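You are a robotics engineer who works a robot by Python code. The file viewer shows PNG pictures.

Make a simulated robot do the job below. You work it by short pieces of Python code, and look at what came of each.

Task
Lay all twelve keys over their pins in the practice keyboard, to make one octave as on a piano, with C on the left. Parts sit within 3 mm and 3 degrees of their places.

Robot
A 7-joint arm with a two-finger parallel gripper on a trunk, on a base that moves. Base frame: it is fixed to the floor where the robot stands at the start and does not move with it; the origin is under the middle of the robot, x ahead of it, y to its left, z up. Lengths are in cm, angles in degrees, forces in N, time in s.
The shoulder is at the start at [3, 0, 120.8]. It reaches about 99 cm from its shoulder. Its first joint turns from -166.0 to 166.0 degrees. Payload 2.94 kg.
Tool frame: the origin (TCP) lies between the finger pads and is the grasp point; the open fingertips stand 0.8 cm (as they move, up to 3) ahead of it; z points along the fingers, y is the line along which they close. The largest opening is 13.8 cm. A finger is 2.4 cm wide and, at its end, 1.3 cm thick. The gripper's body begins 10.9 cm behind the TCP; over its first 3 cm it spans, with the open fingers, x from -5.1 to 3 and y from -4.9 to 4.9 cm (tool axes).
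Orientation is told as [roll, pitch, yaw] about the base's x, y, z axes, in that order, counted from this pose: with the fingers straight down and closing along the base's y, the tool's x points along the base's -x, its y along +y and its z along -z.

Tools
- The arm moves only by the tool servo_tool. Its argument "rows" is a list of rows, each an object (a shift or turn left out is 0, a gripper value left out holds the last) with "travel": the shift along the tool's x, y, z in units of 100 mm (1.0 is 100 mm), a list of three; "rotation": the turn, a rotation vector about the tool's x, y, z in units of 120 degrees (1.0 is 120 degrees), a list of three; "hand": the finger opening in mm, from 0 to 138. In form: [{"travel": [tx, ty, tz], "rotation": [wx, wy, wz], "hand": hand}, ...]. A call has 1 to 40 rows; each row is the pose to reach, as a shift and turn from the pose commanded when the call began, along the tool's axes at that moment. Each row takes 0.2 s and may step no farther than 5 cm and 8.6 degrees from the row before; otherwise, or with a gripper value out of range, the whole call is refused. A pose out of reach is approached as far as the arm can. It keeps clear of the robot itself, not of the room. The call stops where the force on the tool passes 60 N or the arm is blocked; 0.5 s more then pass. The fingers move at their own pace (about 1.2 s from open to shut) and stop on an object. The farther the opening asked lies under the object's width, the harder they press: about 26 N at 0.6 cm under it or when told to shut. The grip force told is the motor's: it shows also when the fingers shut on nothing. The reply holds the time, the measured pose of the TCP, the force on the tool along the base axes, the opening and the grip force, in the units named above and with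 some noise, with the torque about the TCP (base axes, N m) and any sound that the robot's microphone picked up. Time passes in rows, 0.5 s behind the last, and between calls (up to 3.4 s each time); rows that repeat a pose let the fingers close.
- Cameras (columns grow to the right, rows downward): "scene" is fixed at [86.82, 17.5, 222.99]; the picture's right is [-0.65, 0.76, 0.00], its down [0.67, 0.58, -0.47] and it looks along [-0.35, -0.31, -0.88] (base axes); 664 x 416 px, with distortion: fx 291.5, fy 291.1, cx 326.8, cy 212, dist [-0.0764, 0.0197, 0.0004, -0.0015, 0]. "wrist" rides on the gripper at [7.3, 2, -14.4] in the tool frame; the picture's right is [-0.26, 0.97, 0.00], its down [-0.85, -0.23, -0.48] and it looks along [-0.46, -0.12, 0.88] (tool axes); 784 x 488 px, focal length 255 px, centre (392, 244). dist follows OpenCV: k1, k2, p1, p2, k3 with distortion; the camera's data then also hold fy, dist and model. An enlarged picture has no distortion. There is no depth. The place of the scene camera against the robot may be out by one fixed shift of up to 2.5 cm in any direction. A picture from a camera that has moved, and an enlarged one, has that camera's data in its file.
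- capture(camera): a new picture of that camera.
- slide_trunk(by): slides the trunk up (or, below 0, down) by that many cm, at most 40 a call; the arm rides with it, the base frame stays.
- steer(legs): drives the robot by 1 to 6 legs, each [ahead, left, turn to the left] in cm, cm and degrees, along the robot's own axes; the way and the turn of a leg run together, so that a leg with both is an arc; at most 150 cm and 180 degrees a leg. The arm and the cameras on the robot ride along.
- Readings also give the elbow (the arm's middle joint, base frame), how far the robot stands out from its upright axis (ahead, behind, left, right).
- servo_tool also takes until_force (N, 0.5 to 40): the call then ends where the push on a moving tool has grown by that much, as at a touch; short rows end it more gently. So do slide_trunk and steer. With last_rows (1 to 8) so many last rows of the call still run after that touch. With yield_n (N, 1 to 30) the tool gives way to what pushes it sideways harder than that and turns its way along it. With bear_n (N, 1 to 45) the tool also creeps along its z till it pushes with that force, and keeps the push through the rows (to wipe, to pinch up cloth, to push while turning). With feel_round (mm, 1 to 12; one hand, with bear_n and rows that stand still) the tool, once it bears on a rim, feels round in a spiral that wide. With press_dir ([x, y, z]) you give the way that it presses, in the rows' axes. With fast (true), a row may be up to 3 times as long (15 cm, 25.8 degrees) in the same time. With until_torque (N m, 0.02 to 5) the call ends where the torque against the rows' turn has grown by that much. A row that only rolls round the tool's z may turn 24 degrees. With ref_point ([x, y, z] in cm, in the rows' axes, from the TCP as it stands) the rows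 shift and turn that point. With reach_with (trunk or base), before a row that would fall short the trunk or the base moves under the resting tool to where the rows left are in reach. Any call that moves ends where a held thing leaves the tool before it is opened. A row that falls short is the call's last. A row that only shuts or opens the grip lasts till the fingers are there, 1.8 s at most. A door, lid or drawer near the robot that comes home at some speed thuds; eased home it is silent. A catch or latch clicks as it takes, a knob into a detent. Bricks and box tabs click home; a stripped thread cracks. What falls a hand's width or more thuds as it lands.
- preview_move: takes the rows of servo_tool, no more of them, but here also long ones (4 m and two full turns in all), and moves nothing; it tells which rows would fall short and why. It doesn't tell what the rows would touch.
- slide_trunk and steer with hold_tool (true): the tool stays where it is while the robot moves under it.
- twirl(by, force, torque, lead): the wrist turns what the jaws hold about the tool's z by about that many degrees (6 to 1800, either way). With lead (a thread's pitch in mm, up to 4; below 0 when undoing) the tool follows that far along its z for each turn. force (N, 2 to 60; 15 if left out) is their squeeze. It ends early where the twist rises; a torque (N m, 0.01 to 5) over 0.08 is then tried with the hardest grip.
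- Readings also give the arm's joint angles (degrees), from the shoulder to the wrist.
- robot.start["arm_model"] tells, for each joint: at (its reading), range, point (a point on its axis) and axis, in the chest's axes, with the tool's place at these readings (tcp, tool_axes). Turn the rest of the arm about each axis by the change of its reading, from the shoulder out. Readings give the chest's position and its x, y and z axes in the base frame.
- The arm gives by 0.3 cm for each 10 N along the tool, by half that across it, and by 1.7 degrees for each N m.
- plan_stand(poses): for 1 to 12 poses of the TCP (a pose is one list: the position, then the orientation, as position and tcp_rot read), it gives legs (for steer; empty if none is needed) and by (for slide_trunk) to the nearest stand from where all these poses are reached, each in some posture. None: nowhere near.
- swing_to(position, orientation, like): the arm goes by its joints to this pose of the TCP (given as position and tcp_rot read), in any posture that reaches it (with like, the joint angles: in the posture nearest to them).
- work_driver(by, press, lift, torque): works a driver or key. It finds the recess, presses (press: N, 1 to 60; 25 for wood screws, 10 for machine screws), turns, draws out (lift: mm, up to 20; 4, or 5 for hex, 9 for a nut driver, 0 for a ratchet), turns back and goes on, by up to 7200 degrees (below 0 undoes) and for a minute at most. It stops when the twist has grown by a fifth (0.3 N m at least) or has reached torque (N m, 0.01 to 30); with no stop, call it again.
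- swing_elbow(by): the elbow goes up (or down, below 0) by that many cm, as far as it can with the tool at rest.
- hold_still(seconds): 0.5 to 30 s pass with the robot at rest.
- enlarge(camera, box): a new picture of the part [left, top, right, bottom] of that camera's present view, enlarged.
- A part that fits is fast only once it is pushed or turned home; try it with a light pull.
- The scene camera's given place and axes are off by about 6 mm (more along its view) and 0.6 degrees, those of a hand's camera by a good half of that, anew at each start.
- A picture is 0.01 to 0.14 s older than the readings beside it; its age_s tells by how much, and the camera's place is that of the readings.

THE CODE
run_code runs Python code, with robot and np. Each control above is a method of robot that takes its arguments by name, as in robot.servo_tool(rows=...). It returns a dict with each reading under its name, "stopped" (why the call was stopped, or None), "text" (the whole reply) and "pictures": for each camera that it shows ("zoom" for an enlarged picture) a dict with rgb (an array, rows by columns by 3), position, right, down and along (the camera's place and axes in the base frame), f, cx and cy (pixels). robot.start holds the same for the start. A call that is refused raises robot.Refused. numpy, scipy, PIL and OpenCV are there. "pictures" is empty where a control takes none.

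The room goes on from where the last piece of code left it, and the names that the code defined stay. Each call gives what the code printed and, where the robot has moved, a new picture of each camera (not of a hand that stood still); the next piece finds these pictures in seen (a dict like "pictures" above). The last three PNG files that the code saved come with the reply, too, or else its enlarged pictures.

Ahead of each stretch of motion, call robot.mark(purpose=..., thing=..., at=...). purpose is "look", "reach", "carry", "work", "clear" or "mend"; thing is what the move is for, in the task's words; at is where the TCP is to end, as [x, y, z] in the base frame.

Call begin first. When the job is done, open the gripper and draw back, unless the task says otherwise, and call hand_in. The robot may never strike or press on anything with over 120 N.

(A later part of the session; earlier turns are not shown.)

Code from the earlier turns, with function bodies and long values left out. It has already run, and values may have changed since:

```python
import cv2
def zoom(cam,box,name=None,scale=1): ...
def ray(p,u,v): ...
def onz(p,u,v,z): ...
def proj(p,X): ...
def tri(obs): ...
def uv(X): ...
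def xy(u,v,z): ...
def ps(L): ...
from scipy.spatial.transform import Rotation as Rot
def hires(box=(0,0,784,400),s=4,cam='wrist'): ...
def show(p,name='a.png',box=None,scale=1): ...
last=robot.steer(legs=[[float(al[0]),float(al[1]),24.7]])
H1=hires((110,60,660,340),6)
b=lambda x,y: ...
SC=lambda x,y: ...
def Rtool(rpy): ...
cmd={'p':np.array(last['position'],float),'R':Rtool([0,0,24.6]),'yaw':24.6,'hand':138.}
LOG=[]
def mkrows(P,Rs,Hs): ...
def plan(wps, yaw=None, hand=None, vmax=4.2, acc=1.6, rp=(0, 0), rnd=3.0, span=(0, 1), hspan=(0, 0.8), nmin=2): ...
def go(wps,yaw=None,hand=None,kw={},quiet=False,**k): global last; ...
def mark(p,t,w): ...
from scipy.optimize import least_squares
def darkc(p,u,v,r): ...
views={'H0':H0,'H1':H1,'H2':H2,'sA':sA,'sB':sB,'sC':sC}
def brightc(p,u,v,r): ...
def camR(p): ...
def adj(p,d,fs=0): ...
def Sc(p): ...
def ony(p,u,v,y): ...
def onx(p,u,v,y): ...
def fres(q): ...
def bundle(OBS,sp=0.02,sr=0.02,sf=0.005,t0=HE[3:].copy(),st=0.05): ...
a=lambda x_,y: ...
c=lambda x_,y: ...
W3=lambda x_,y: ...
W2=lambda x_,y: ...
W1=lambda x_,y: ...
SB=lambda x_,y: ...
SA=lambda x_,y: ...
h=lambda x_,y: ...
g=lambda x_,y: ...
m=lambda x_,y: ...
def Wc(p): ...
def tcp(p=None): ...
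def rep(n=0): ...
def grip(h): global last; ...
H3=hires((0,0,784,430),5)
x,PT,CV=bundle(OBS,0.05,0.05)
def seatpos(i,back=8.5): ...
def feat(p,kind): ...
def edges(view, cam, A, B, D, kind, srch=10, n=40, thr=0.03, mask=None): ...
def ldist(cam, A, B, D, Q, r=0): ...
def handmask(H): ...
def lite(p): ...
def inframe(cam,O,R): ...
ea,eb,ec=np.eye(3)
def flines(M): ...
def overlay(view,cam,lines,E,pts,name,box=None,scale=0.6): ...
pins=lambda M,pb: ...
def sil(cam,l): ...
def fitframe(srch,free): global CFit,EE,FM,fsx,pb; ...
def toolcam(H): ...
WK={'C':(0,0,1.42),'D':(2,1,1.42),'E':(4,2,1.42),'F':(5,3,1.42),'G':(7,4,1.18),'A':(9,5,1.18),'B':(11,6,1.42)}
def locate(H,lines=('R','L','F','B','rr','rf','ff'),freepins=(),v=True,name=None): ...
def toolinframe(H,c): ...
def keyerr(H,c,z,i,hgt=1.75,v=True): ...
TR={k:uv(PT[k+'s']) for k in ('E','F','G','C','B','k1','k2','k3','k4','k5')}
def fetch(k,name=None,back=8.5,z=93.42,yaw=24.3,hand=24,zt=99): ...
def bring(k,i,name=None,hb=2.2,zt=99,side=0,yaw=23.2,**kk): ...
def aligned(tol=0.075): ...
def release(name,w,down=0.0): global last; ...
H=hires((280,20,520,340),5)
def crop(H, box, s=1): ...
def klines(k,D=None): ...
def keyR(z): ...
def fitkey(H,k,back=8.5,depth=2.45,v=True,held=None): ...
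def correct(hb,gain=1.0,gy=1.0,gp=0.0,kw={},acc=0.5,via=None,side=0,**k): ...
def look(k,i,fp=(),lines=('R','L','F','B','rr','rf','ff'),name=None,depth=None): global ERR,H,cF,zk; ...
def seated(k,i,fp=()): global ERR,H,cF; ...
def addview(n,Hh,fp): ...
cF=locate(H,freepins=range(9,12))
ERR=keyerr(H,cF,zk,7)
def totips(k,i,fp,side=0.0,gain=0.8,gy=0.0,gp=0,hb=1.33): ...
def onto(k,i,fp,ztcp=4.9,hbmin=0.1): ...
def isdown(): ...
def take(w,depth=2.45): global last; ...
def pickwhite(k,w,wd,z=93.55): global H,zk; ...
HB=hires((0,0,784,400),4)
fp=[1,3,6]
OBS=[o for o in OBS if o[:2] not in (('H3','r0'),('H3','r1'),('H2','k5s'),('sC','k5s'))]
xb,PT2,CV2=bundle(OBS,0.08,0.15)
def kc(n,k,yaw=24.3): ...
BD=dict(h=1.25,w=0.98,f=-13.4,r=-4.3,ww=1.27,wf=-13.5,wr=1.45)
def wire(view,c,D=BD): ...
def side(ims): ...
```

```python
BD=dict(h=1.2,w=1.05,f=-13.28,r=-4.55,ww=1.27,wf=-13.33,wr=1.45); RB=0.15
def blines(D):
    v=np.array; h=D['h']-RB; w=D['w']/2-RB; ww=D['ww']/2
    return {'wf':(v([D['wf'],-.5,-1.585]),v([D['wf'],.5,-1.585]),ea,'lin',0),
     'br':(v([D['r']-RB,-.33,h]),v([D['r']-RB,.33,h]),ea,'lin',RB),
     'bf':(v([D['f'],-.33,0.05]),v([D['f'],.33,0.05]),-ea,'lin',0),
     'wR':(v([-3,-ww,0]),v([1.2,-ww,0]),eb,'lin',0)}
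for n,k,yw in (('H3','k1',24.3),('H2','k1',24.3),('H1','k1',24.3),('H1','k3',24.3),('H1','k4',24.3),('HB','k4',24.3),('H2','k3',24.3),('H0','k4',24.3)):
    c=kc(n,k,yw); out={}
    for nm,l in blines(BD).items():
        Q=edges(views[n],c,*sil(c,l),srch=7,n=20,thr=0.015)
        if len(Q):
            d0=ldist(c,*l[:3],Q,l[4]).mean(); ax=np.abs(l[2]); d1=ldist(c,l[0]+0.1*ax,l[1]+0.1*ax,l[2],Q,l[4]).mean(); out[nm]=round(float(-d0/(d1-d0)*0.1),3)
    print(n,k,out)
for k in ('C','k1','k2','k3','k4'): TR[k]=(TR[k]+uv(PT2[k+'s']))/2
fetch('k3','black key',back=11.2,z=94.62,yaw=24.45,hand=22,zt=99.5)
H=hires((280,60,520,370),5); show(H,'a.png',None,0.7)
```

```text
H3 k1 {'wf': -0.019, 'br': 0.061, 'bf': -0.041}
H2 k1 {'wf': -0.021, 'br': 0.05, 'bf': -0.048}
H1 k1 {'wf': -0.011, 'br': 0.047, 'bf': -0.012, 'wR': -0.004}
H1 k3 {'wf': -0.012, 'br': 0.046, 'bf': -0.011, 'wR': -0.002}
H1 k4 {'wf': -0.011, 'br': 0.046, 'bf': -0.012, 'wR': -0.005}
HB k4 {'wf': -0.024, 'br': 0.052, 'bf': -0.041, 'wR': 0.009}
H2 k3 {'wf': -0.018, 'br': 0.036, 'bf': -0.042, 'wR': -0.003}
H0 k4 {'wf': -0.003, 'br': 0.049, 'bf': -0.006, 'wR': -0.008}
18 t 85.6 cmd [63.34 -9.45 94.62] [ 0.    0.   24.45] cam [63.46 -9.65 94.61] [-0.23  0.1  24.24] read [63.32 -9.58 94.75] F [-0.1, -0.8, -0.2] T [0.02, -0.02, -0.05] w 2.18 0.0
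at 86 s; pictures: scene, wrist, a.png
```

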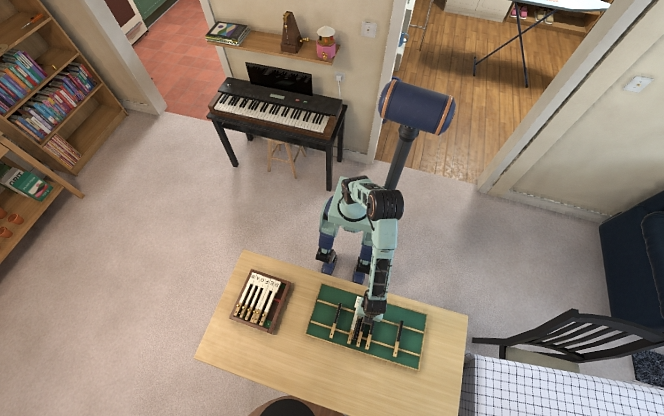

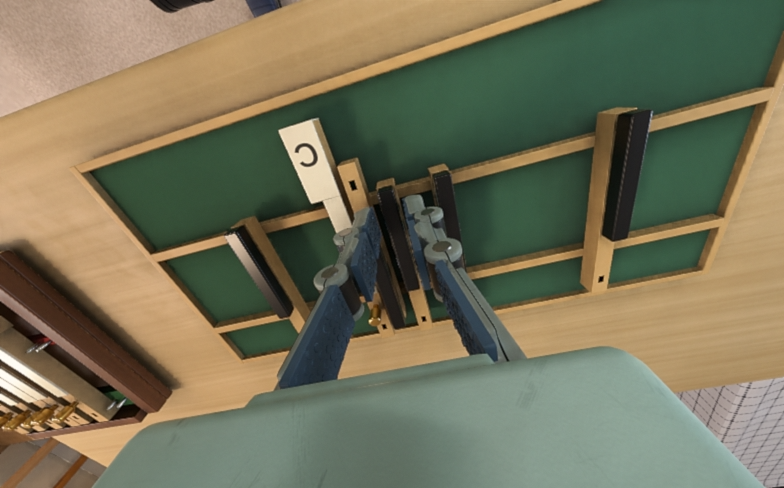

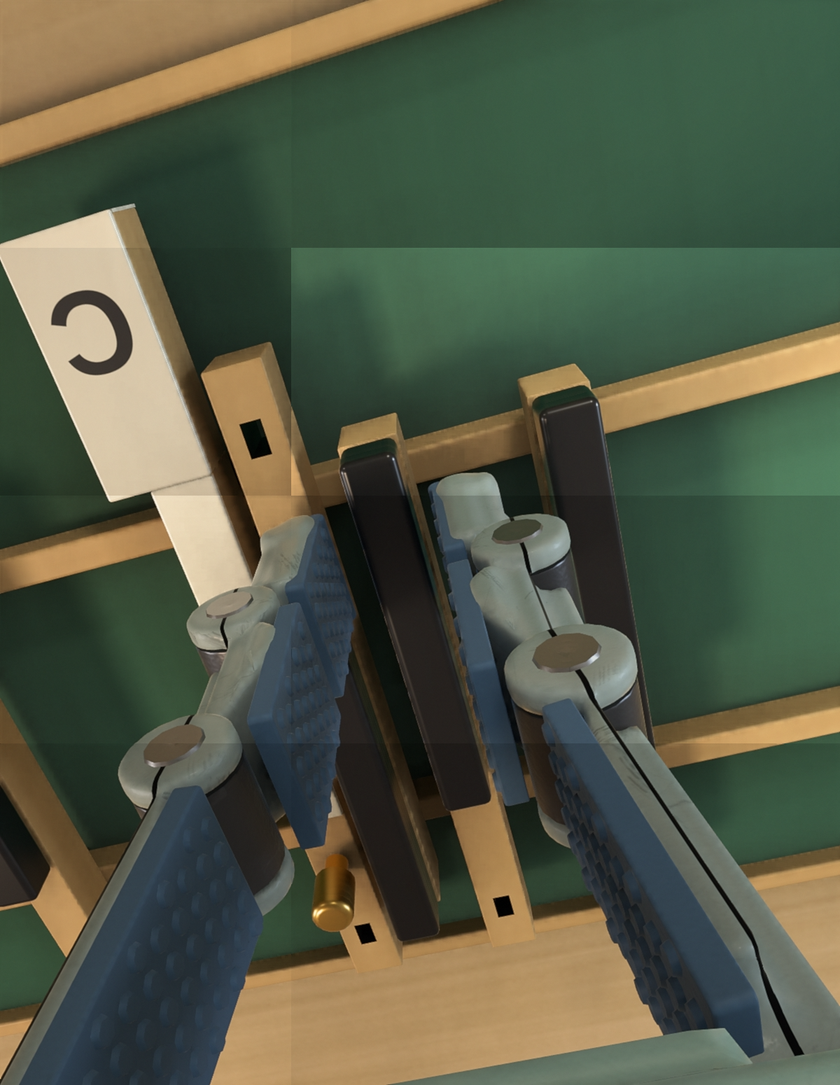

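```python
BD.update(wf=-13.345,r=-4.50,f=-13.31)
def blines(D):
    v=np.array; h=D['h']-RB; w=D['w']/2-RB; ww=D['ww']/2
    return {'wf':(v([D['wf'],-.5,-1.585]),v([D['wf'],.5,-1.585]),ea,'lin',0),
     'br':(v([D['r']-RB,-.33,h]),v([D['r']-RB,.33,h]),ea,'lin',RB),
     'bf':(v([D['f'],-.33,0.05]),v([D['f'],.33,0.05]),-ea,'lin',0),
     'wR':(v([-3,-ww,0]),v([1.2,-ww,0]),eb,'lin',0),
     'bL':(v([-12.9,D['w']/2,0.05]),v([-9.5,D['w']/2,0.05]),eb,'lin',0)}
def fitblack(H,k=None,back=8.5,depth=3.55,v=True,held=None,sp=0.7,drop=(),name=None):
    held=last['grip_force']>5 if held is None else held
    T=toolcam(H); z=np.array([-back,-0.06,depth,0,0,0,0.,0]); L=blines(BD)
    sl=darkc(H,*proj(T,z[:3]),45); q=np.array(sl[1:3]); z[:3]=onz(T,*q,depth)
    for srch in (12,6,3):
        ck=inframe(T,z[:3],keyR(z))
        E={n:edges(H,ck,*sil(ck,L[n]),srch=srch,n=30,thr=0.015) for n in L if n not in drop}
        def res(z):
            ck=inframe(T,z[:3],keyR(z))
            o=[ldist(ck,*L[n][:3],Q,L[n][4])/0.5*np.sqrt(1/len(Q)) for n,Q in E.items() if len(Q)]
            return np.concatenate(o+[(proj(ck,np.zeros(3))-q)/0.3,[z[4]/sp,z[5],z[6],(z[2]-depth)/1,z[7]/0.5,(z[3]-0.02)/(0.15 if held else 3)]])
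        s=least_squares(res,z,loss='soft_l1',f_scale=2); z=s.x
    ck=inframe(T,z[:3],keyR(z))
    if v: print('black in hand',np.round(z[[0,1,2,3,4,7]],3).tolist(),{n:(len(Q),round(float(ldist(ck,*L[n][:3],Q,L[n][4]).mean()),1)) for n,Q in E.items() if len(Q)},'cost',round(s.cost,1),'slot px',(q-(H['cx'],H['cy'])))
    if name: show(wire(H,ck,BD),name)
    return z
zk=fitblack(H,back=11.1,sp=0.2)
assert abs(zk[1])<0.35
take(0,depth=3.52)
H=hires((280,60,520,370),5); zk=fitblack(H,back=11.1,name='a.png'); zk0=fitblack(H,back=11.1,sp=0.15); Hk=H
```

```text
black in hand [-11.187, 0.047, 3.711, 0.178, 0.043, 0.062] {'wf': (30, -0.1), 'br': (30, 0.1), 'bf': (30, -0.0), 'wR': (30, 0.5), 'bL': (30, -0.1)} cost 1.1 slot px [159.42 374.77]
2 t 86.2 cmd [63.34 -9.37 94.44] [ 0.    0.   24.45] cam [63.32 -9.33 94.5 ] [-0.11  0.15 24.24] read [63.23 -9.48 94.67] F [-0.4, -0.2, 0.5] T [-0.01, 0.02, 0.01] w 1.17 25.5
black in hand [-11.247, -0.11, 3.476, -0.041, 0.039, 0.059] {'wf': (30, -0.1), 'br': (19, 0.0), 'bf': (30, -0.0), 'wR': (30, 0.5), 'bL': (11, -0.0)} cost 1.2 slot px [153.26 387.86]
black in hand [-11.248, -0.11, 3.476, -0.04, 0.021, 0.055] {'wf': (30, -0.1), 'br': (19, 0.1), 'bf': (30, -0.0), 'wR': (30, 0.5), 'bL': (11, -0.0)} cost 1.2 slot px [153.26 387.86]
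at 86 s; pictures: scene, wrist, a.png
```

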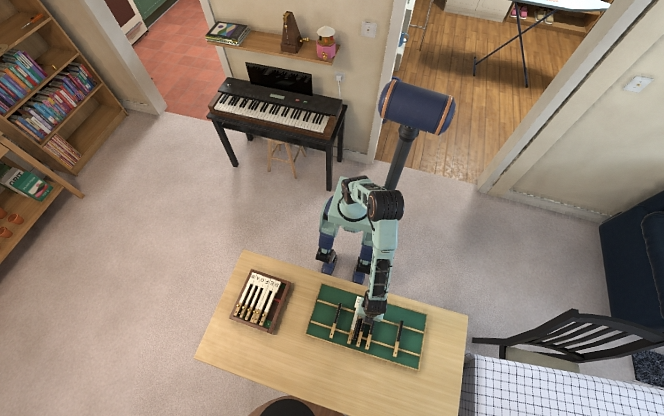

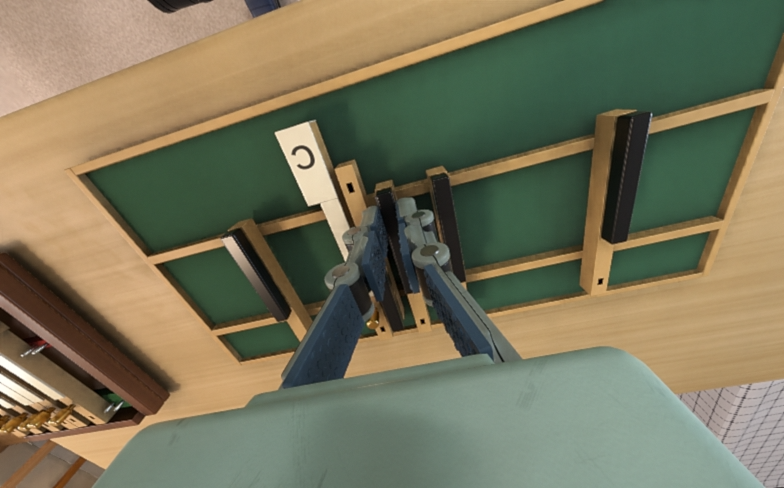

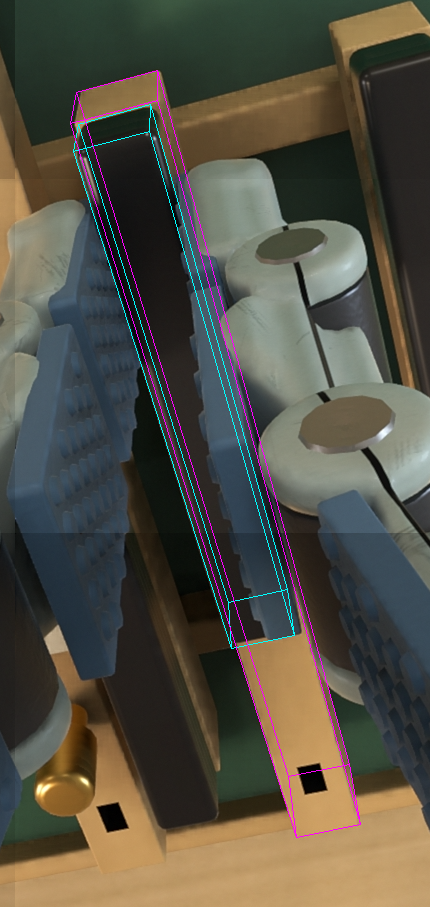

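```python
bring('k3',3,'black key',hb=2.1,yaw=23.35,side=0.0,zt=101)
fp=[0,1]
def look(k,i,fp=(),lines=('R','L','F','B','rr','rf','ff'),name=None,depth=None,**kk):
    global H,cF,zk,ERR
    H=hires((100,0,720,380),5); zk=(fitkey if k in WK else fitblack)(H,k,-zk[0],depth or zk[2],**kk); cF=locate(H,lines,fp,name=name); ERR=keyerr(H,cF,zk,i); return ERR
look('k3',3,fp,name='a.png'); show(wire(H,inframe(toolcam(H),zk[:3],keyR(zk)),BD),'b.png')
```

```text
15 t 89.7 cmd [ 67.03 -52.15  97.46] [ 0.    0.   23.35] cam [ 67.13 -52.16  97.47] [-0.14  0.12 23.42] read [ 66.97 -52.19  97.57] F [0.6, -1.3, -0.5] T [0.04, 0.0, 0.01] w 1.17 26.0
black in hand [-11.221, -0.08, 3.445, 0.134, -0.198, -0.034] {'wf': (30, 1.5), 'br': (18, 1.1), 'bf': (23, 1.7), 'wR': (30, 0.5), 'bL': (9, -0.1)} cost 14.0 slot px [154.7  387.49]
frame fit [ 0.17 -0.17  0.06 -0.05  0.03 -0.12] {'R': (53, 0.0), 'L': (56, 0.1), 'F': (75, -0.1), 'rr': (8, -0.6), 'rf': (9, -1.0), 'ff': (6, -0.5)} pins 2 [-0.06 -0.27]
rear hole [-0.11, 0.128, 2.179] front hole [-0.11, 0.096, 2.201] rpy [-0.24  0.12  0.17] tcp in frame [-11.31   3.53   7.27]
at 90 s; pictures: scene, wrist, a.png, b.png
```

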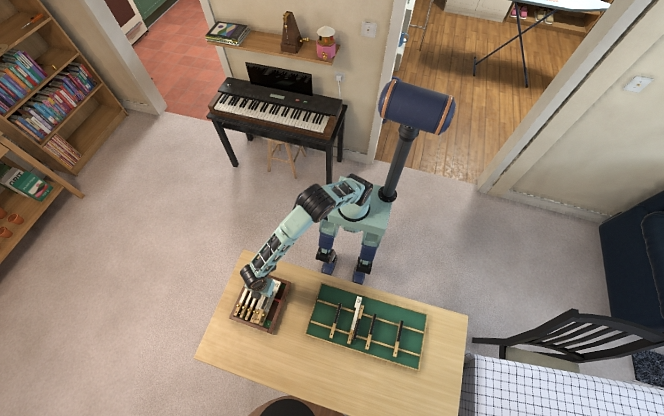

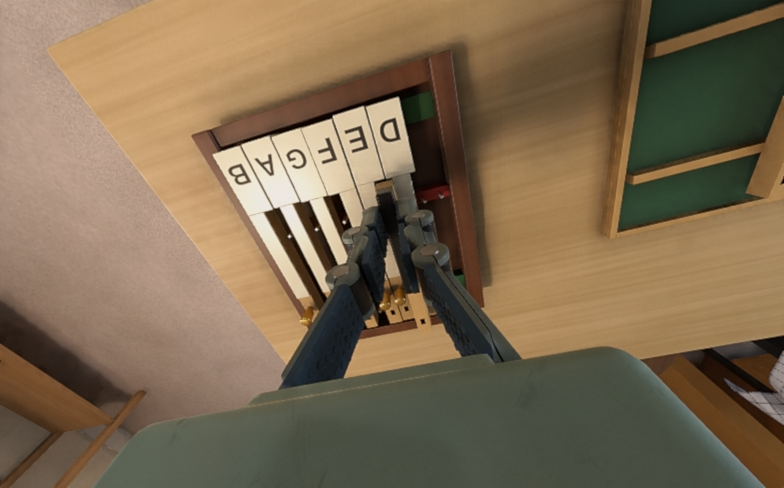

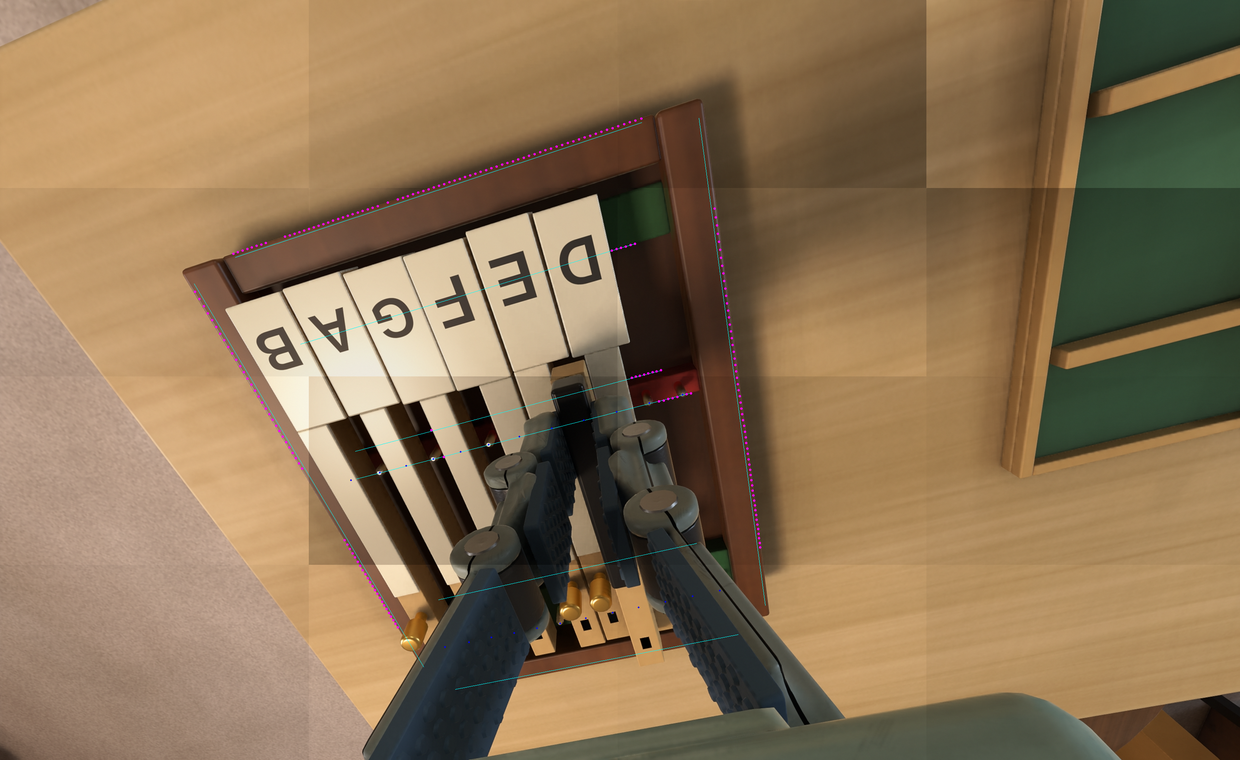

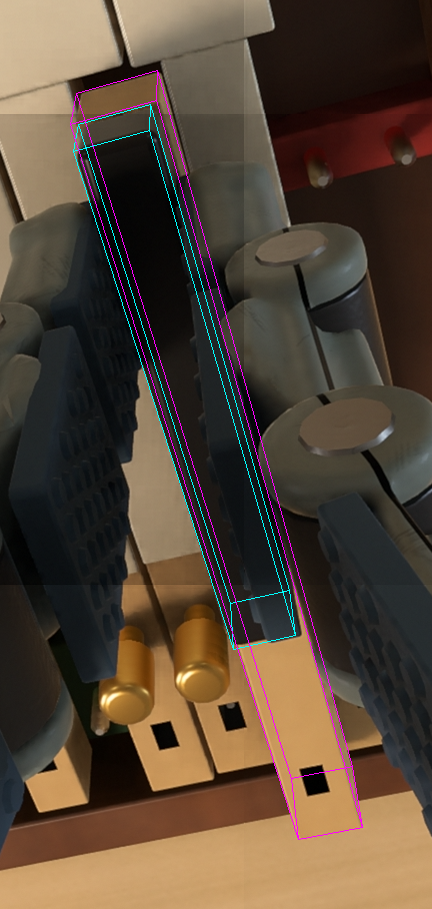

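```python
fp=[0,1,6,8,10]
def look(k,i,fp=(),lines=('R','L','F','B','rr','rf','ff'),name=None,depth=None):
    global H,cF,zk,ERR
    H=hires((100,0,720,380),5)
    zk=fitkey(H,k,-zk[0],depth or zk[2]) if k in WK else fitblack(H,k,-zk[0],depth or zk[2],drop=('bf',),sp=0.4)
    cF=locate(H,lines if k in WK else ('R','L','F','B'),fp,name=name); ERR=keyerr(H,cF,zk,i); return ERR
zk=fitblack(H,'k3',11.2,3.47,drop=('bf',),sp=0.4); cF=locate(H,('R','L','F','B'),fp); ERR=keyerr(H,cF,zk,3)
def gapmid(i):
    # top edges of the white tails beside gap i, near the heads
    out=[]
    for j,sg in ((i-1,-1),(i+1,1)):
        k=[n for n in WK if WK[n][0]==j][0]; b_=pb[j]+sg*WK[k][2]/2
        Q=edges(H,cF,np.array([-13.45,b_,1.585]),np.array([-13.0,b_,1.585]),-sg*eb,'blue',srch=9,n=15,thr=0.02)
        out.append(round(float(np.mean([onz(cF,*q,1.585)[1] for q in Q])-b_),3) if len(Q) else None)
    return out
print(gapmid(3))
correct(1.75,gain=0.8,gy=0,acc=0.12,vmax=0.3)
look('k3',3,fp); show(crop(H,(300,100,500,340),0.55),'a.png')
```

```text
black in hand [-11.241, -0.083, 3.472, 0.1, 0.084, 0.066] {'wf': (30, -0.0), 'br': (18, 0.0), 'wR': (30, 0.4), 'bL': (10, -0.1)} cost 1.2 slot px [154.7  387.49]
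frame fit [ 0.18 -0.23  0.03 -0.02  0.03 -0.11] {'R': (53, -0.2), 'L': (58, 0.0), 'F': (75, -0.0)} pins 5 [ 0.17 -0.08]
rear hole [-0.098, 0.133, 2.129] front hole [-0.098, 0.109, 2.21] rpy [-0.21  0.43  0.13] tcp in frame [-11.31   3.54   7.25]
[0.068, -0.021]
4 t 90.6 cmd [ 67.1  -52.25  97.04] [ 0.    0.   23.35] cam [ 67.11 -52.21  97.1 ] [-0.16  0.15 23.26] read [ 67.13 -52.11  97.12] F [0.3, -0.3, 0.2] T [-0.04, 0.0, 0.02] w 1.17 25.8
black in hand [-11.241, -0.08, 3.472, -0.488, 0.079, -0.032] {'wf': (30, -0.0), 'br': (15, 0.1), 'wR': (30, 0.0), 'bL': (13, 0.2)} cost 5.2 slot px [154.85 387.45]
frame fit [ 0.13 -0.1  -0.09 -0.01  0.14 -0.05] {'R': (55, -0.2), 'L': (60, 0.0), 'F': (78, -0.0)} pins 5 [ 0.15 -0.05]
rear hole [0.024, 0.103, 1.774] front hole [0.025, 0.187, 1.848] rpy [-0.28  0.39 -0.45] tcp in frame [-11.19   3.51   6.89]
at 91 s; pictures: scene, wrist, a.png
```

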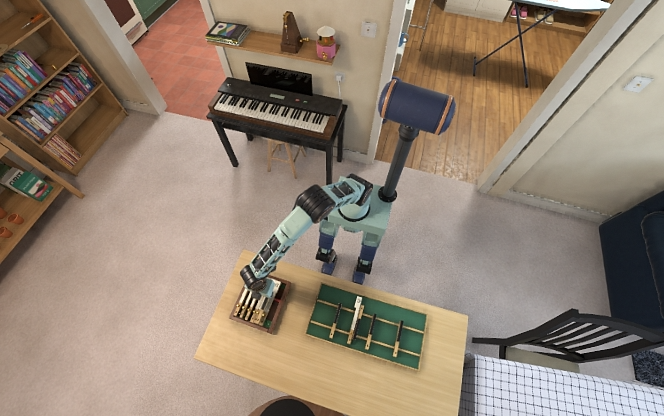

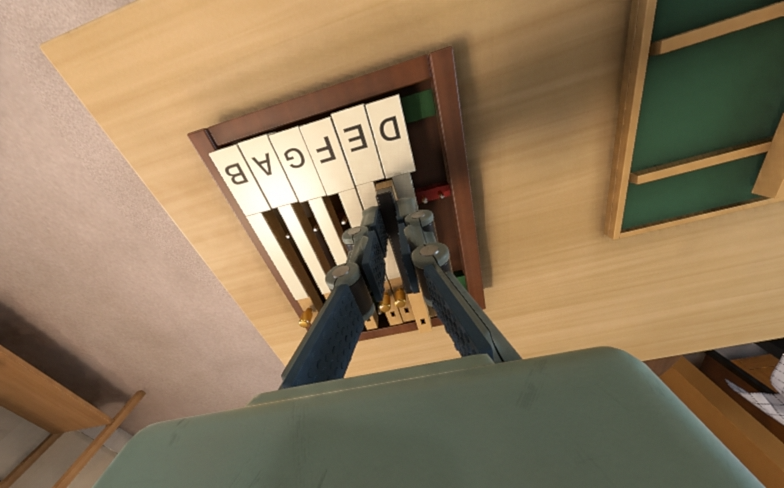

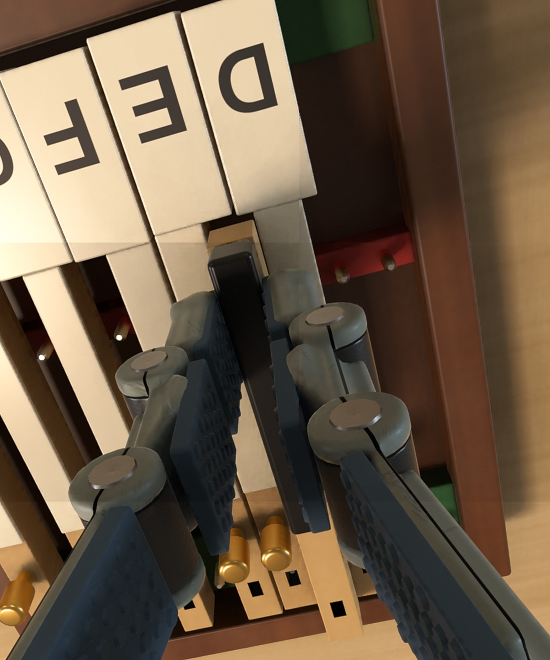

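```python
def look(k,i,fp=(),lines=('R','L','F','B','rr','rf','ff'),name=None,depth=None,new=True):
    global H,cF,zk,ERR
    if new: H=hires((100,0,720,380),5)
    zk=fitkey(H,k,-zk[0],depth or zk[2]) if k in WK else fitblack(H,k,-zk[0],depth or zk[2],drop=('bf','bL','wR'),sp=0.4)
    cF=locate(H,lines if k in WK else ('R','L','F','B'),fp,name=name); ERR=keyerr(H,cF,zk,i); return ERR
look('k3',3,fp,new=False)
correct(1.66,gain=0.9,gy=0,acc=0.06,vmax=0.3,side=0.01)
look('k3',3,fp)
def downto(k,i,fp,hb,gain=0.5):
    correct(hb,gy=0,gain=gain,kw=dict(until_force=5),acc=0.15,vmax=0.3); look(k,i,fp)
if aligned(0.06): downto('k3',3,fp,0.12,0.3)
show(crop(H,(300,100,500,340),0.55),'a.png')
```

```text
black in hand [-11.241, -0.082, 3.472, 0.018, 0.079, 0.007] {'wf': (30, -0.0), 'br': (17, 0.0)} cost 0.1 slot px [154.85 387.45]
frame fit [ 0.13 -0.1  -0.09 -0.01  0.14 -0.05] {'R': (55, -0.2), 'L': (60, 0.0), 'F': (78, -0.0)} pins 5 [ 0.15 -0.05]
rear hole [0.024, 0.102, 1.774] front hole [0.024, 0.092, 1.848] rpy [-0.24  0.4   0.06] tcp in frame [-11.19   3.51   6.89]
4 t 91.8 cmd [ 67.08 -52.32  96.89] [ 0.    0.   23.35] cam [ 67.18 -52.29  96.92] [-0.09  0.13 23.37] read [ 67.02 -52.34  96.86] F [0.2, -1.3, -0.3] T [0.02, 0.0, -0.03] w 1.17 25.9
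black in hand [-11.244, -0.079, 3.475, 0.017, 0.074, 0.009] {'wf': (30, -0.0), 'br': (17, 0.0)} cost 0.1 slot px [155.03 387.42]
frame fit [ 0.15 -0.25 -0.06 -0.03 -0.03 -0.03] {'R': (55, -0.2), 'L': (60, -0.0), 'F': (73, 0.0)} pins 5 [ 0.09 -0.12]
rear hole [-0.046, 0.004, 1.481] front hole [-0.046, -0.009, 1.558] rpy [-0.28  0.41  0.07] tcp in frame [-11.26   3.4    6.61]
7 t 93.4 cmd [ 67.09 -52.32  95.49] [ 0.    0.   23.35] cam [ 67.29 -52.32  95.62] [-0.13  0.08 23.34] read [ 67.29 -52.38  95.7 ] F [-0.3, 0.4, 0.2] T [0.02, 0.01, 0.0] w 1.17 25.8
black in hand [-11.483, -0.101, 3.707, -0.014, -0.441, 0.116] {'wf': (10, 0.1), 'br': (17, -0.2)} cost 5.0 slot px [155.21 387.37]
frame fit [ 0.17 -0.16 -0.06 -0.08  0.02 -0.05] {'R': (56, -0.2), 'L': (63, 0.0), 'F': (80, -0.0)} pins 4 [ 0.18 -0.03]
rear hole [0.343, -0.069, 0.008] front hole [0.343, -0.078, -0.021] rpy [-0.13 -0.16  0.05] tcp in frame [-11.13   3.35   5.36]
at 93 s; pictures: scene, wrist, a.png
```

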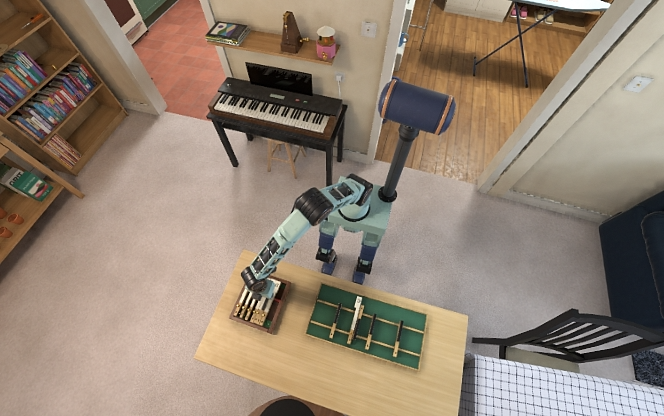

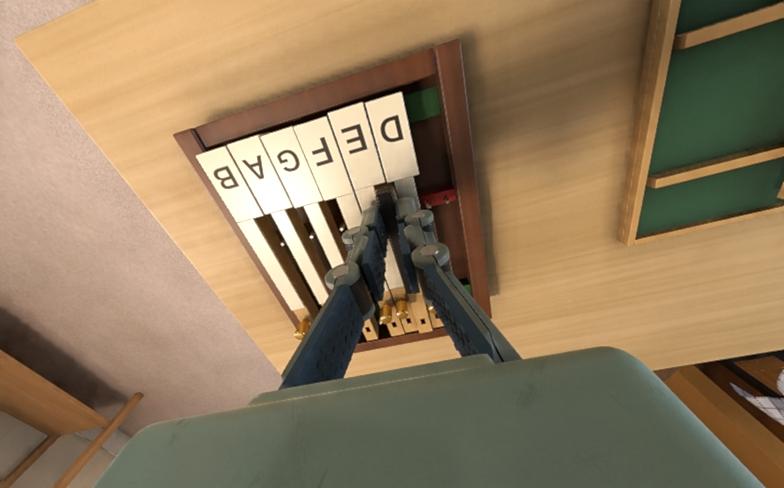

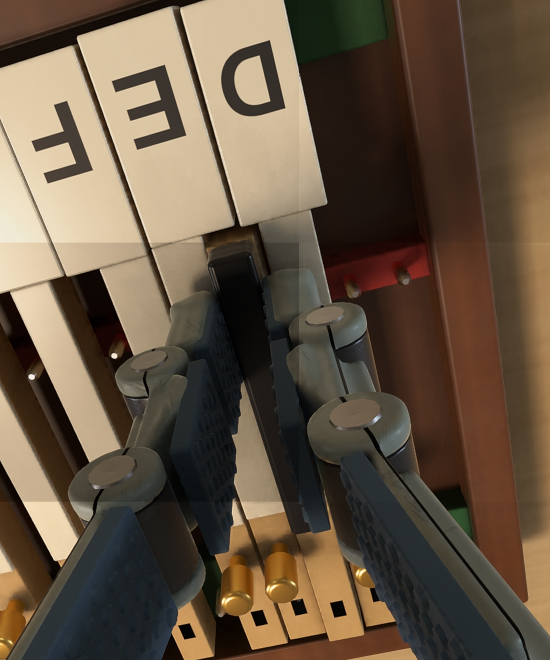

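```python
release('black key',19)
def slots(fp):
    global H,cF
    H=hires((100,0,720,380),5); cF=locate(H,('R','L','F','B'),fp,v=False); out={}
    for i in range(12):
        q=proj(cF,[0,pb[i],1.585]); r_=darkc(H,*q,24)
        if r_ and r_[3]>300: out[i]=np.round(onz(cF,r_[1],r_[2],1.585)[:2]-(0,pb[i]),2).tolist()
    print('slots',out); return out
slots(fp); show(crop(H,(300,100,500,340),0.55),'a.png')
print([ (np.round(uv(c['p']),0).tolist(),r['joint angles']) for c,r,_,_ in LOG[-7:-4]], last['joint angles'])
p0=uv(cmd['p']); t=np.array([TR['k2'][0]+8.5,TR['k2'][1]-0.06,94.5]); print(t)
P,Rs,Hs,_,_=plan([(p0[0],p0[1],100),(t[0],t[1],100),t+[0,0,3]],yaw=204.4,hand=22,rnd=2.0,span=(0.09,0.96))
print(len(P)); print(robot.preview_move(rows=mkrows(P,Rs,Hs))['text'])
```

```text
1 t 94.0 cmd [ 67.09 -52.32  95.49] [ 0.    0.   23.35] cam [ 67.27 -52.33  95.6 ] [-0.13  0.07 23.33] read [ 67.26 -52.39  95.67] F [-0.7, 0.8, 0.3] T [0.02, -0.01, -0.02] w 1.84 0.2
slots {2: [-0.0, -0.02], 3: [-0.06, -0.02], 4: [-0.1, 0.04], 5: [0.04, 0.02], 7: [0.01, 0.05]}
[([63.0, -9.0, 95.0], [-30.6, 34.8, -10.6, 110.3, 10.0, 35.9, 14.0]), ([63.0, -9.0, 94.0], [-30.7, 35.1, -10.5, 110.3, 10.1, 35.6, 14.2]), ([67.0, -52.0, 97.0], [17.2, 40.2, -15.7, 94.8, 13.5, 47.0, -37.5])] [17.8, 42.4, -15.0, 94.5, 14.0, 45.0, -37.9]
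[ 69.05 -11.67  94.5 ]
28
every row is in reach
at 94 s; pictures: scene, wrist, a.png
```

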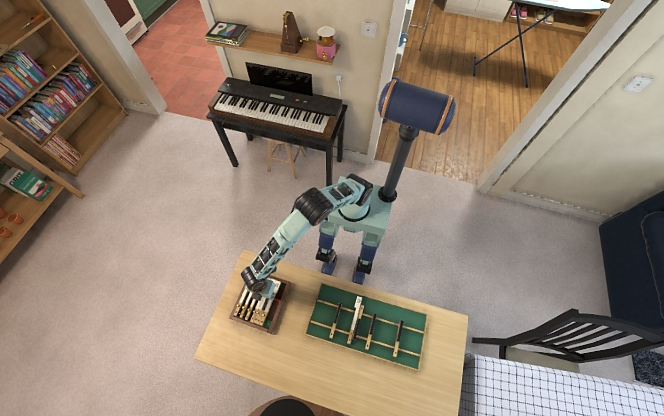

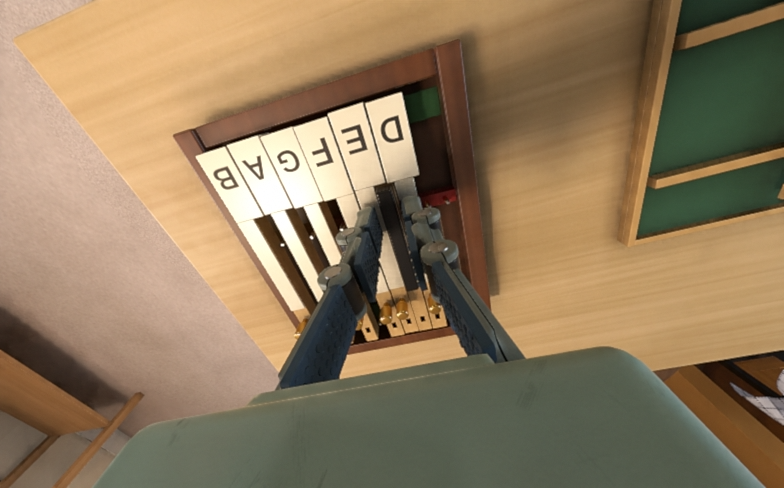

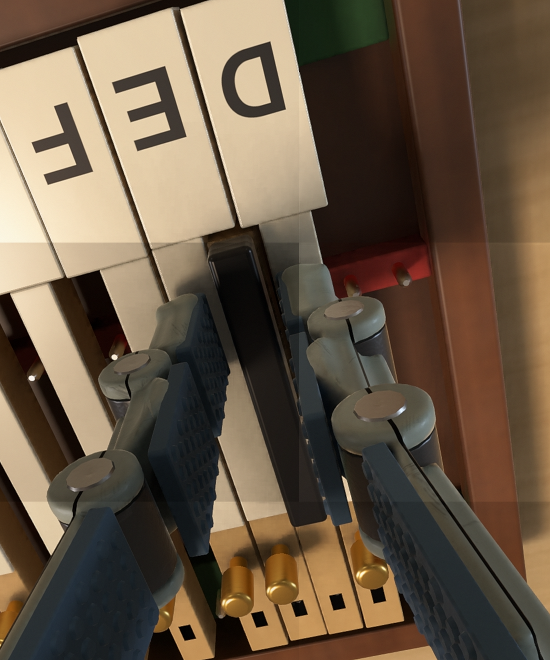

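```python
def mkrows(P,Rs,Hs):
    rows=[]; prev=np.zeros(3)
    for p,R,h in zip(P,Rs,Hs):
        w=Rot.from_matrix(cmd['R'].T@R).as_rotvec(degrees=True); n=np.linalg.norm(w)
        if n>90 and w@prev<0: w=w*(1-360/n)
        prev=w
        d={'travel':[float(x) for x in cmd['R'].T@(p-cmd['p'])/10],'rotation':[float(x) for x in w/120]}
        if h is not None: d['hand']=float(h)
        rows.append(d)
    return rows
t=np.array([TR['k2'][0]+8.4,TR['k2'][1]-0.06,94.53]); mark('reach','reversed black key',t)
go([(p0[0],p0[1],100),(t[0],t[1],100),t],yaw=204.3,hand=22,rnd=2.0,span=(0.07,0.92),hspan=(0.1,1))
print(last['joint angles'])
H=hires((280,60,520,370),5); zk=fitblack(H,back=8.4,sp=0.2); show(crop(H,(300,100,500,340),0.55),'a.png')
```

```text
28 t 100.0 cmd [ 68.95 -11.67  94.53] [  0.    0.  204.3] cam [ 69.15 -11.64  94.45] [   0.25    0.21 -155.66] read [ 68.94 -11.6   94.57] F [-0.3, 0.2, -0.6] T [0.01, 0.0, 0.0] w 2.15 0.0
[2.1, 42.7, 26.4, 100.5, -26.5, 43.0, -141.9]
black in hand [-8.635, 0.008, 3.419, -0.387, -0.089, 0.053] {'wf': (30, 0.5), 'br': (30, 0.2), 'bf': (30, 0.5), 'wR': (30, 0.5), 'bL': (30, -0.1)} cost 2.0 slot px [129.47 286.61]
at 100 s; pictures: scene, wrist, a.png
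```

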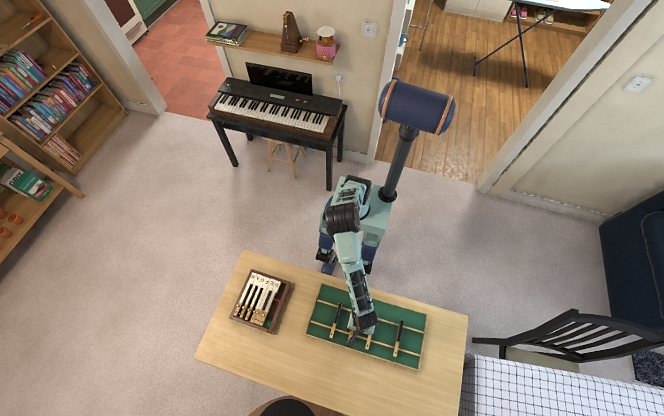

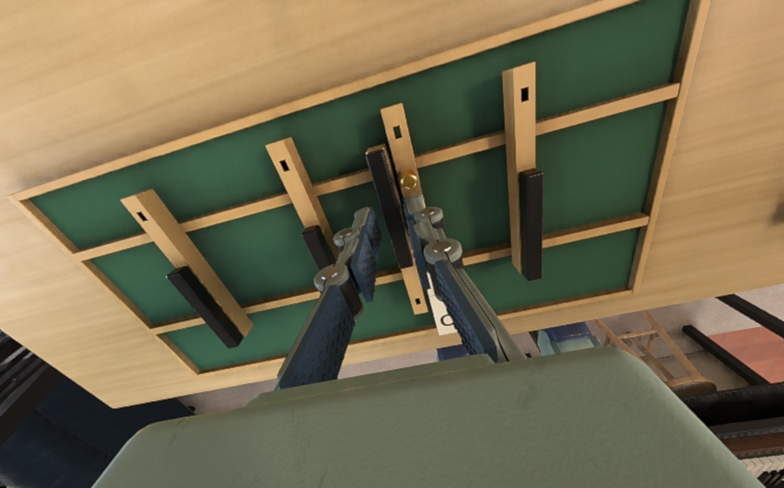

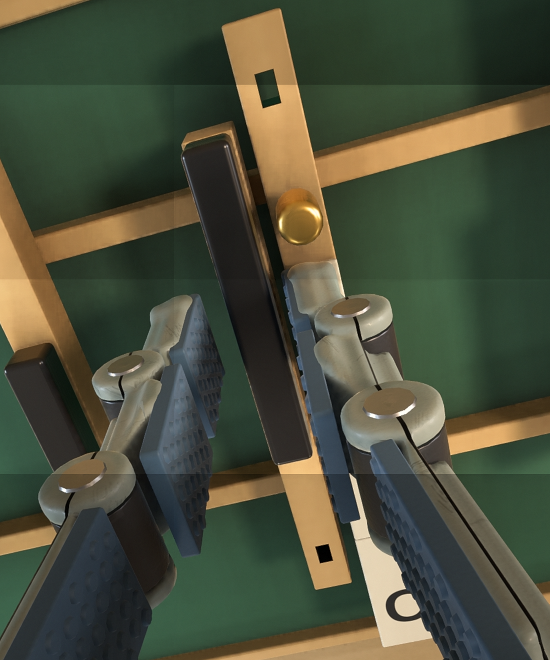

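```python
take(0,depth=3.53)
H=hires((280,60,520,370),5); zk=fitblack(H,back=8.6,sp=0.2)
assert abs(last['width']-1.16)<0.08
BIAS=np.array([0.,0.12,0.]); zk[1]=-0.07
bring('k2',6,'black key',hb=2.05,yaw=23.3,zt=101,span=(0.09,0.92))
fp=[0,1,8,10]
look('k2',6,fp); print(gapmid(6)); show(crop(H,(240,40,560,340),0.45),'a.png')
```

```text
2 t 100.8 cmd [ 68.95 -11.8   94.63] [  0.    0.  204.3] cam [ 69.1  -11.65  94.49] [   0.21    0.27 -155.77] read [ 69.02 -11.78  94.58] F [-0.6, 0.2, 0.1] T [0.01, 0.01, 0.02] w 1.14 25.8
black in hand [-8.692, -0.08, 3.53, 0.095, -0.095, 0.036] {'wf': (30, 0.5), 'br': (15, 0.2), 'bf': (30, 0.5), 'wR': (30, 0.4), 'bL': (30, -0.1)} cost 2.1 slot px [124.86 285.76]
29 t 107.0 cmd [ 69.54 -56.59  97.46] [ 0.   0.  23.3] cam [ 69.57 -56.5   97.36] [-0.13 -0.17 23.23] read [ 69.65 -56.56  97.46] F [-0.5, -0.8, -2.1] T [-0.01, -0.01, 0.01] w 1.14 25.9
black in hand [-8.696, -0.077, 3.536, 0.02, -0.032, 0.009] {'wf': (30, 0.0), 'br': (15, -0.0)} cost 0.2 slot px [125.18 285.66]
frame fit [ 0.05 -0.04  0.16 -0.08  0.08 -0.04] {'R': (60, -0.0), 'L': (63, 0.0), 'F': (63, -0.0), 'B': (9, 0.1)} pins 4 [0.03 0.12]
rear hole [0.057, 0.065, 2.022] front hole [0.058, 0.094, 1.99] rpy [-0.07 -0.17 -0.16] tcp in frame [-8.65 -0.77  7.12]
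[0.006, -0.027]
at 107 s; pictures: scene, wrist, a.png
```

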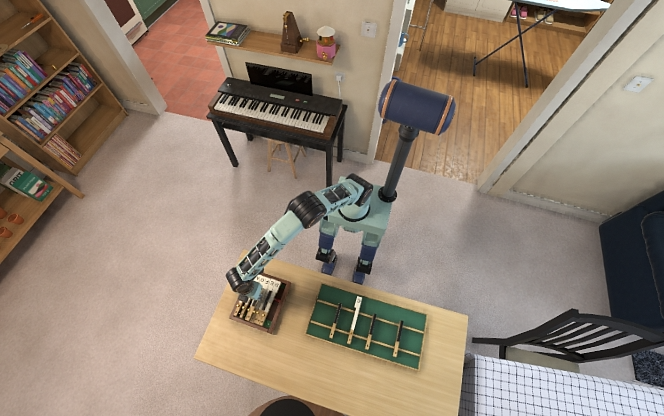

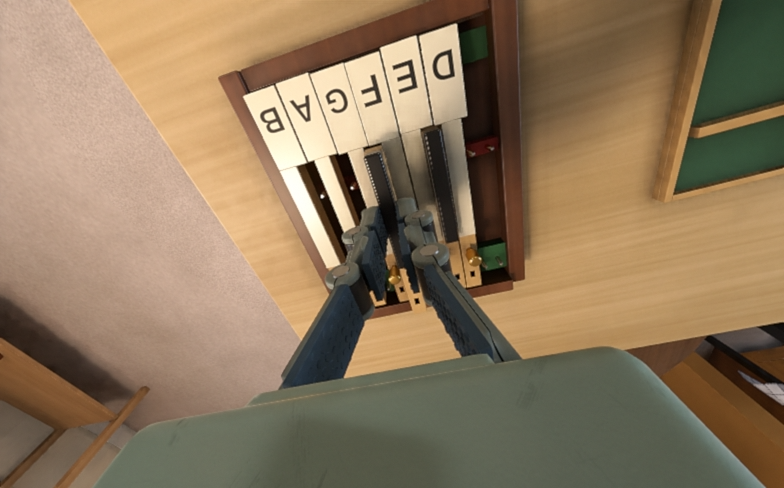

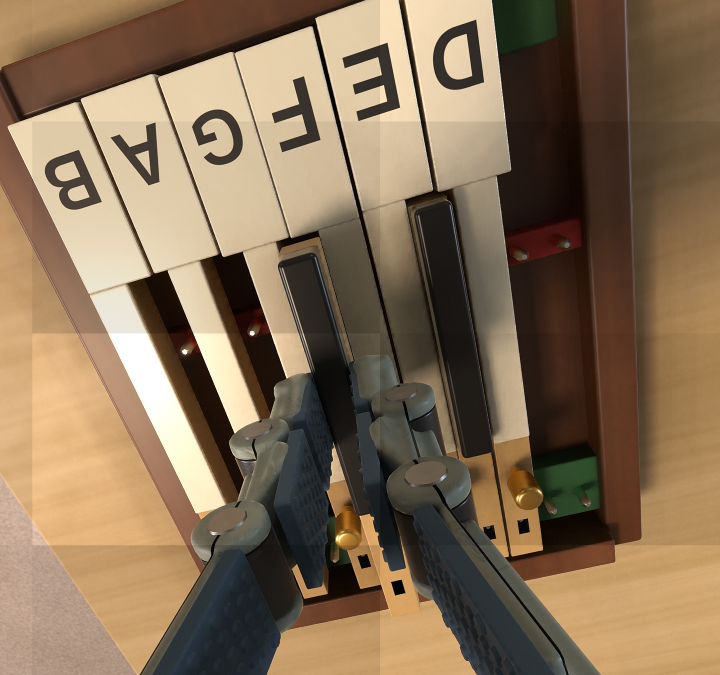

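```python
def aim(a_=0.04):
    global ERR
    ERR=(ERR[0]-[a_,0,0],ERR[1]-[a_,0,0],ERR[2])
def lookheld(i,fp):
    # the key's pose in the hand is kept; the slot's pixel tells whether it slipped
    global H,cF,ERR
    H=hires((100,0,720,380),5); q=proj(toolcam(H),zk[:3]); s_=darkc(H,*q,40); print('slot moved px',np.array(s_[1:3])-q)
    cF=locate(H,('R','L','F','B'),fp); ERR=keyerr(H,cF,zk,i); return np.linalg.norm(np.array(s_[1:3])-q)
def setblack(k,i,fp,side=0,hb=0.12,w=19,first=True):
    if first:
        aim(); correct(1.75,gain=1.0,gy=0,acc=0.1,vmax=0.3,side=side); look(k,i,fp)
    if max(abs(ERR[0][1]-side),abs(ERR[1][1]-side))<0.065 and -0.05<ERR[0][0]<0.13:
        aim(); correct(hb,gy=0,gain=0.3,side=side,kw=dict(until_force=5),acc=0.15,vmax=0.3)
        if lookheld(i,fp)<4 and not last['stopped']:
            release('black key',w); slots(fp)
    show(crop(H,(240,40,600,340),0.45),'a.png')
setblack('k2',6,fp,side=-0.01)
```

```text
4 t 107.9 cmd [ 69.52 -56.68  97.21] [ 0.   0.  23.3] cam [ 69.45 -56.68  97.25] [-0.07 -0.2  23.12] read [ 69.56 -56.68  97.39] F [-0.6, -0.5, -0.3] T [-0.02, 0.04, -0.01] w 1.14 25.3
black in hand [-8.696, -0.077, 3.536, 0.021, -0.038, 0.007] {'wf': (30, 0.0), 'br': (15, -0.0)} cost 0.1 slot px [125.17 285.65]
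frame fit [ 0.03 -0.01 -0.01 -0.03  0.08  0.04] {'R': (59, 0.1), 'L': (66, 0.2), 'F': (63, -0.1), 'B': (9, -0.0)} pins 4 [0.18 0.26]
rear hole [-0.004, -0.058, 1.854] front hole [-0.004, -0.038, 1.816] rpy [-0.07 -0.2  -0.11] tcp in frame [-8.72 -0.9   6.95]
8 t 109.9 cmd [ 69.54 -56.66  95.49] [ 0.   0.  23.3] cam [ 69.6  -56.66  95.49] [ 0.   -0.24 23.23] read [ 69.73 -56.69  95.59] F [-0.6, 2.1, 0.3] T [0.06, 0.03, 0.02] w 1.14 26.1
slot moved px [ 0.24 -0.06]
frame fit [-0.05 -0.02  0.08 -0.06  0.05 -0.08] {'R': (60, 0.1), 'L': (64, 0.2), 'F': (53, -0.1), 'B': (8, -0.6)} pins 4 [0.16 0.22]
rear hole [0.085, -0.039, 0.211] front hole [0.085, -0.023, 0.15] rpy [ 0.02 -0.33 -0.09] tcp in frame [-8.64 -0.89  5.29]
1 t 110.5 cmd [ 69.54 -56.66  95.49] [ 0.   0.  23.3] cam [ 69.53 -56.85  95.4 ] [-0.01 -0.15 23.2 ] read [ 69.66 -56.77  95.56] F [-0.7, -0.3, 0.8] T [-0.03, -0.01, -0.01] w 1.82 0.2
slots {2: [0.01, -0.05], 6: [0.01, -0.06], 7: [0.02, 0.01], 9: [-0.1, -0.0]}
at 111 s; pictures: scene, wrist, a.png
```

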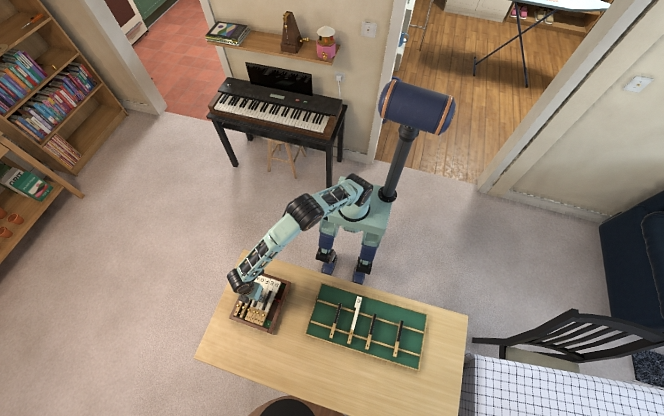

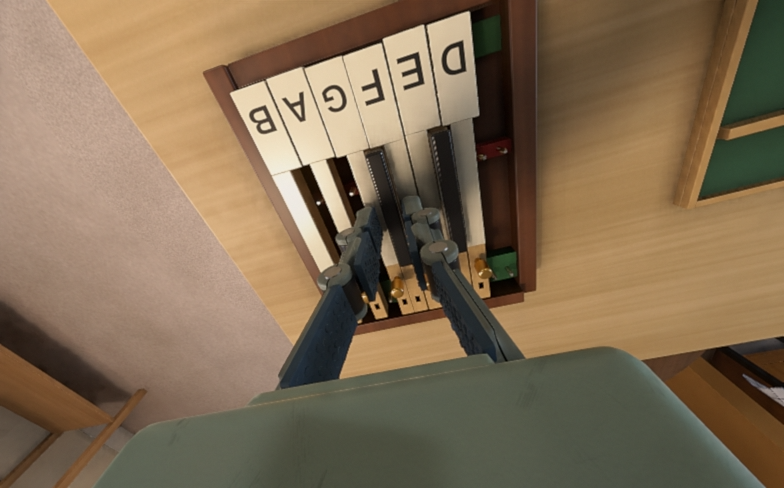

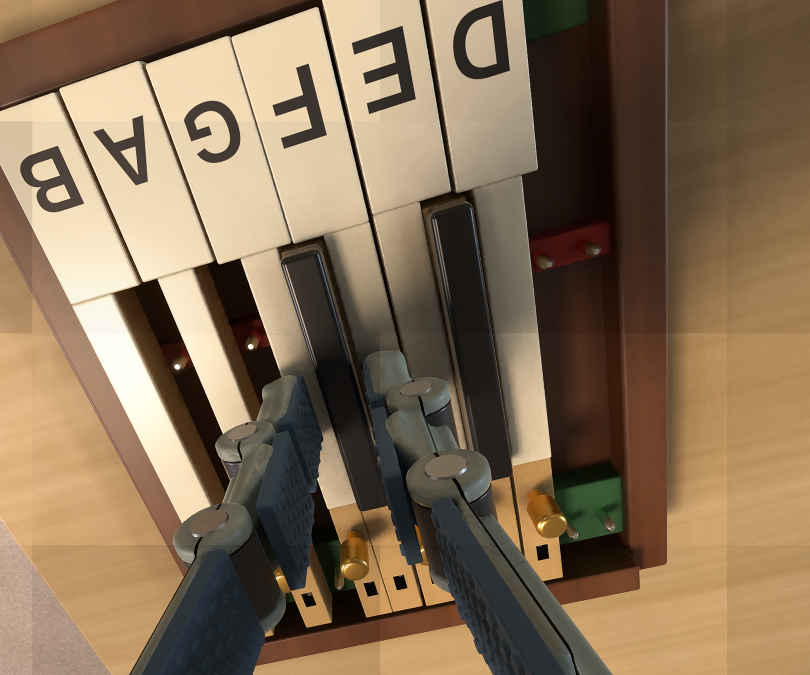

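```python
pickwhite('C',0,1.35,z=93.5)
bring('C',0,hb=2.0,yaw=23.3,side=0.04)
fp=[1,8,10]
H=hires((0,0,620,380),5); look('C',0,fp,lines=('R','F','B','rr','rf','ff'),new=False,name='a.png')
```

```text
15 t 114.0 cmd [ 65.87 -13.38  93.5 ] [ 0.   0.  24.5] cam [ 65.95 -13.56  93.41] [-0.07 -0.03 24.14] read [ 66.01 -13.45  93.54] F [0.2, 0.9, 0.1] T [0.03, -0.03, 0.01] w 2.35 0.1
key in hand [-8.535, 0.019, 2.457, 0.003, 0.107, 1.407, -0.014, 0.007] {'tR': 40, 'hR': 40, 'hF': 40, 'hB': 40, 'iv': 40} cost 1.0 depth at pads 2.441
1 t 114.7 cmd [ 65.87 -13.38  93.5 ] [ 0.   0.  24.5] cam [ 65.95 -13.57  93.39] [-0.07 -0.01 24.14] read [ 66.   -13.46  93.52] F [-0.2, 0.1, 1.0] T [-0.05, 0.0, 0.02] w 1.35 25.5
key in hand [-8.538, -0.047, 2.42, 0.171, 0.049, 1.414, -0.013, 0.135] {'tR': 32, 'hR': 40, 'hF': 40, 'hB': 40, 'iv': 40} cost 1.3 depth at pads 2.412
13 t 117.8 cmd [ 69.91 -48.12  96.3 ] [ 0.   0.  23.3] cam [ 69.93 -48.29  96.44] [-0.16 -0.05 23.29] read [ 69.87 -48.25  96.35] F [-0.1, 0.3, -0.5] T [-0.01, -0.01, 0.01] w 1.35 25.4
key in hand [-8.538, -0.052, 2.423, 0.14, 0.081, 1.416, -0.008, 0.136] {'tR': 31, 'hR': 29, 'hF': 40, 'hB': 40, 'iv': 40} cost 1.0 depth at pads 2.411
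frame fit [-0.04 -0.09 -0.06  0.07 -0.04  0.07] {'R': (67, -0.3), 'F': (80, -0.0), 'B': (6, 0.8)} pins 2 [0.66 0.15]
rear hole [0.048, 0.007, 2.065] front hole [0.049, -0.028, 2.069] rpy [-0.14  0.02  0.19] tcp in frame [-8.49  7.58  6.06]
at 118 s; pictures: scene, wrist, a.png
```

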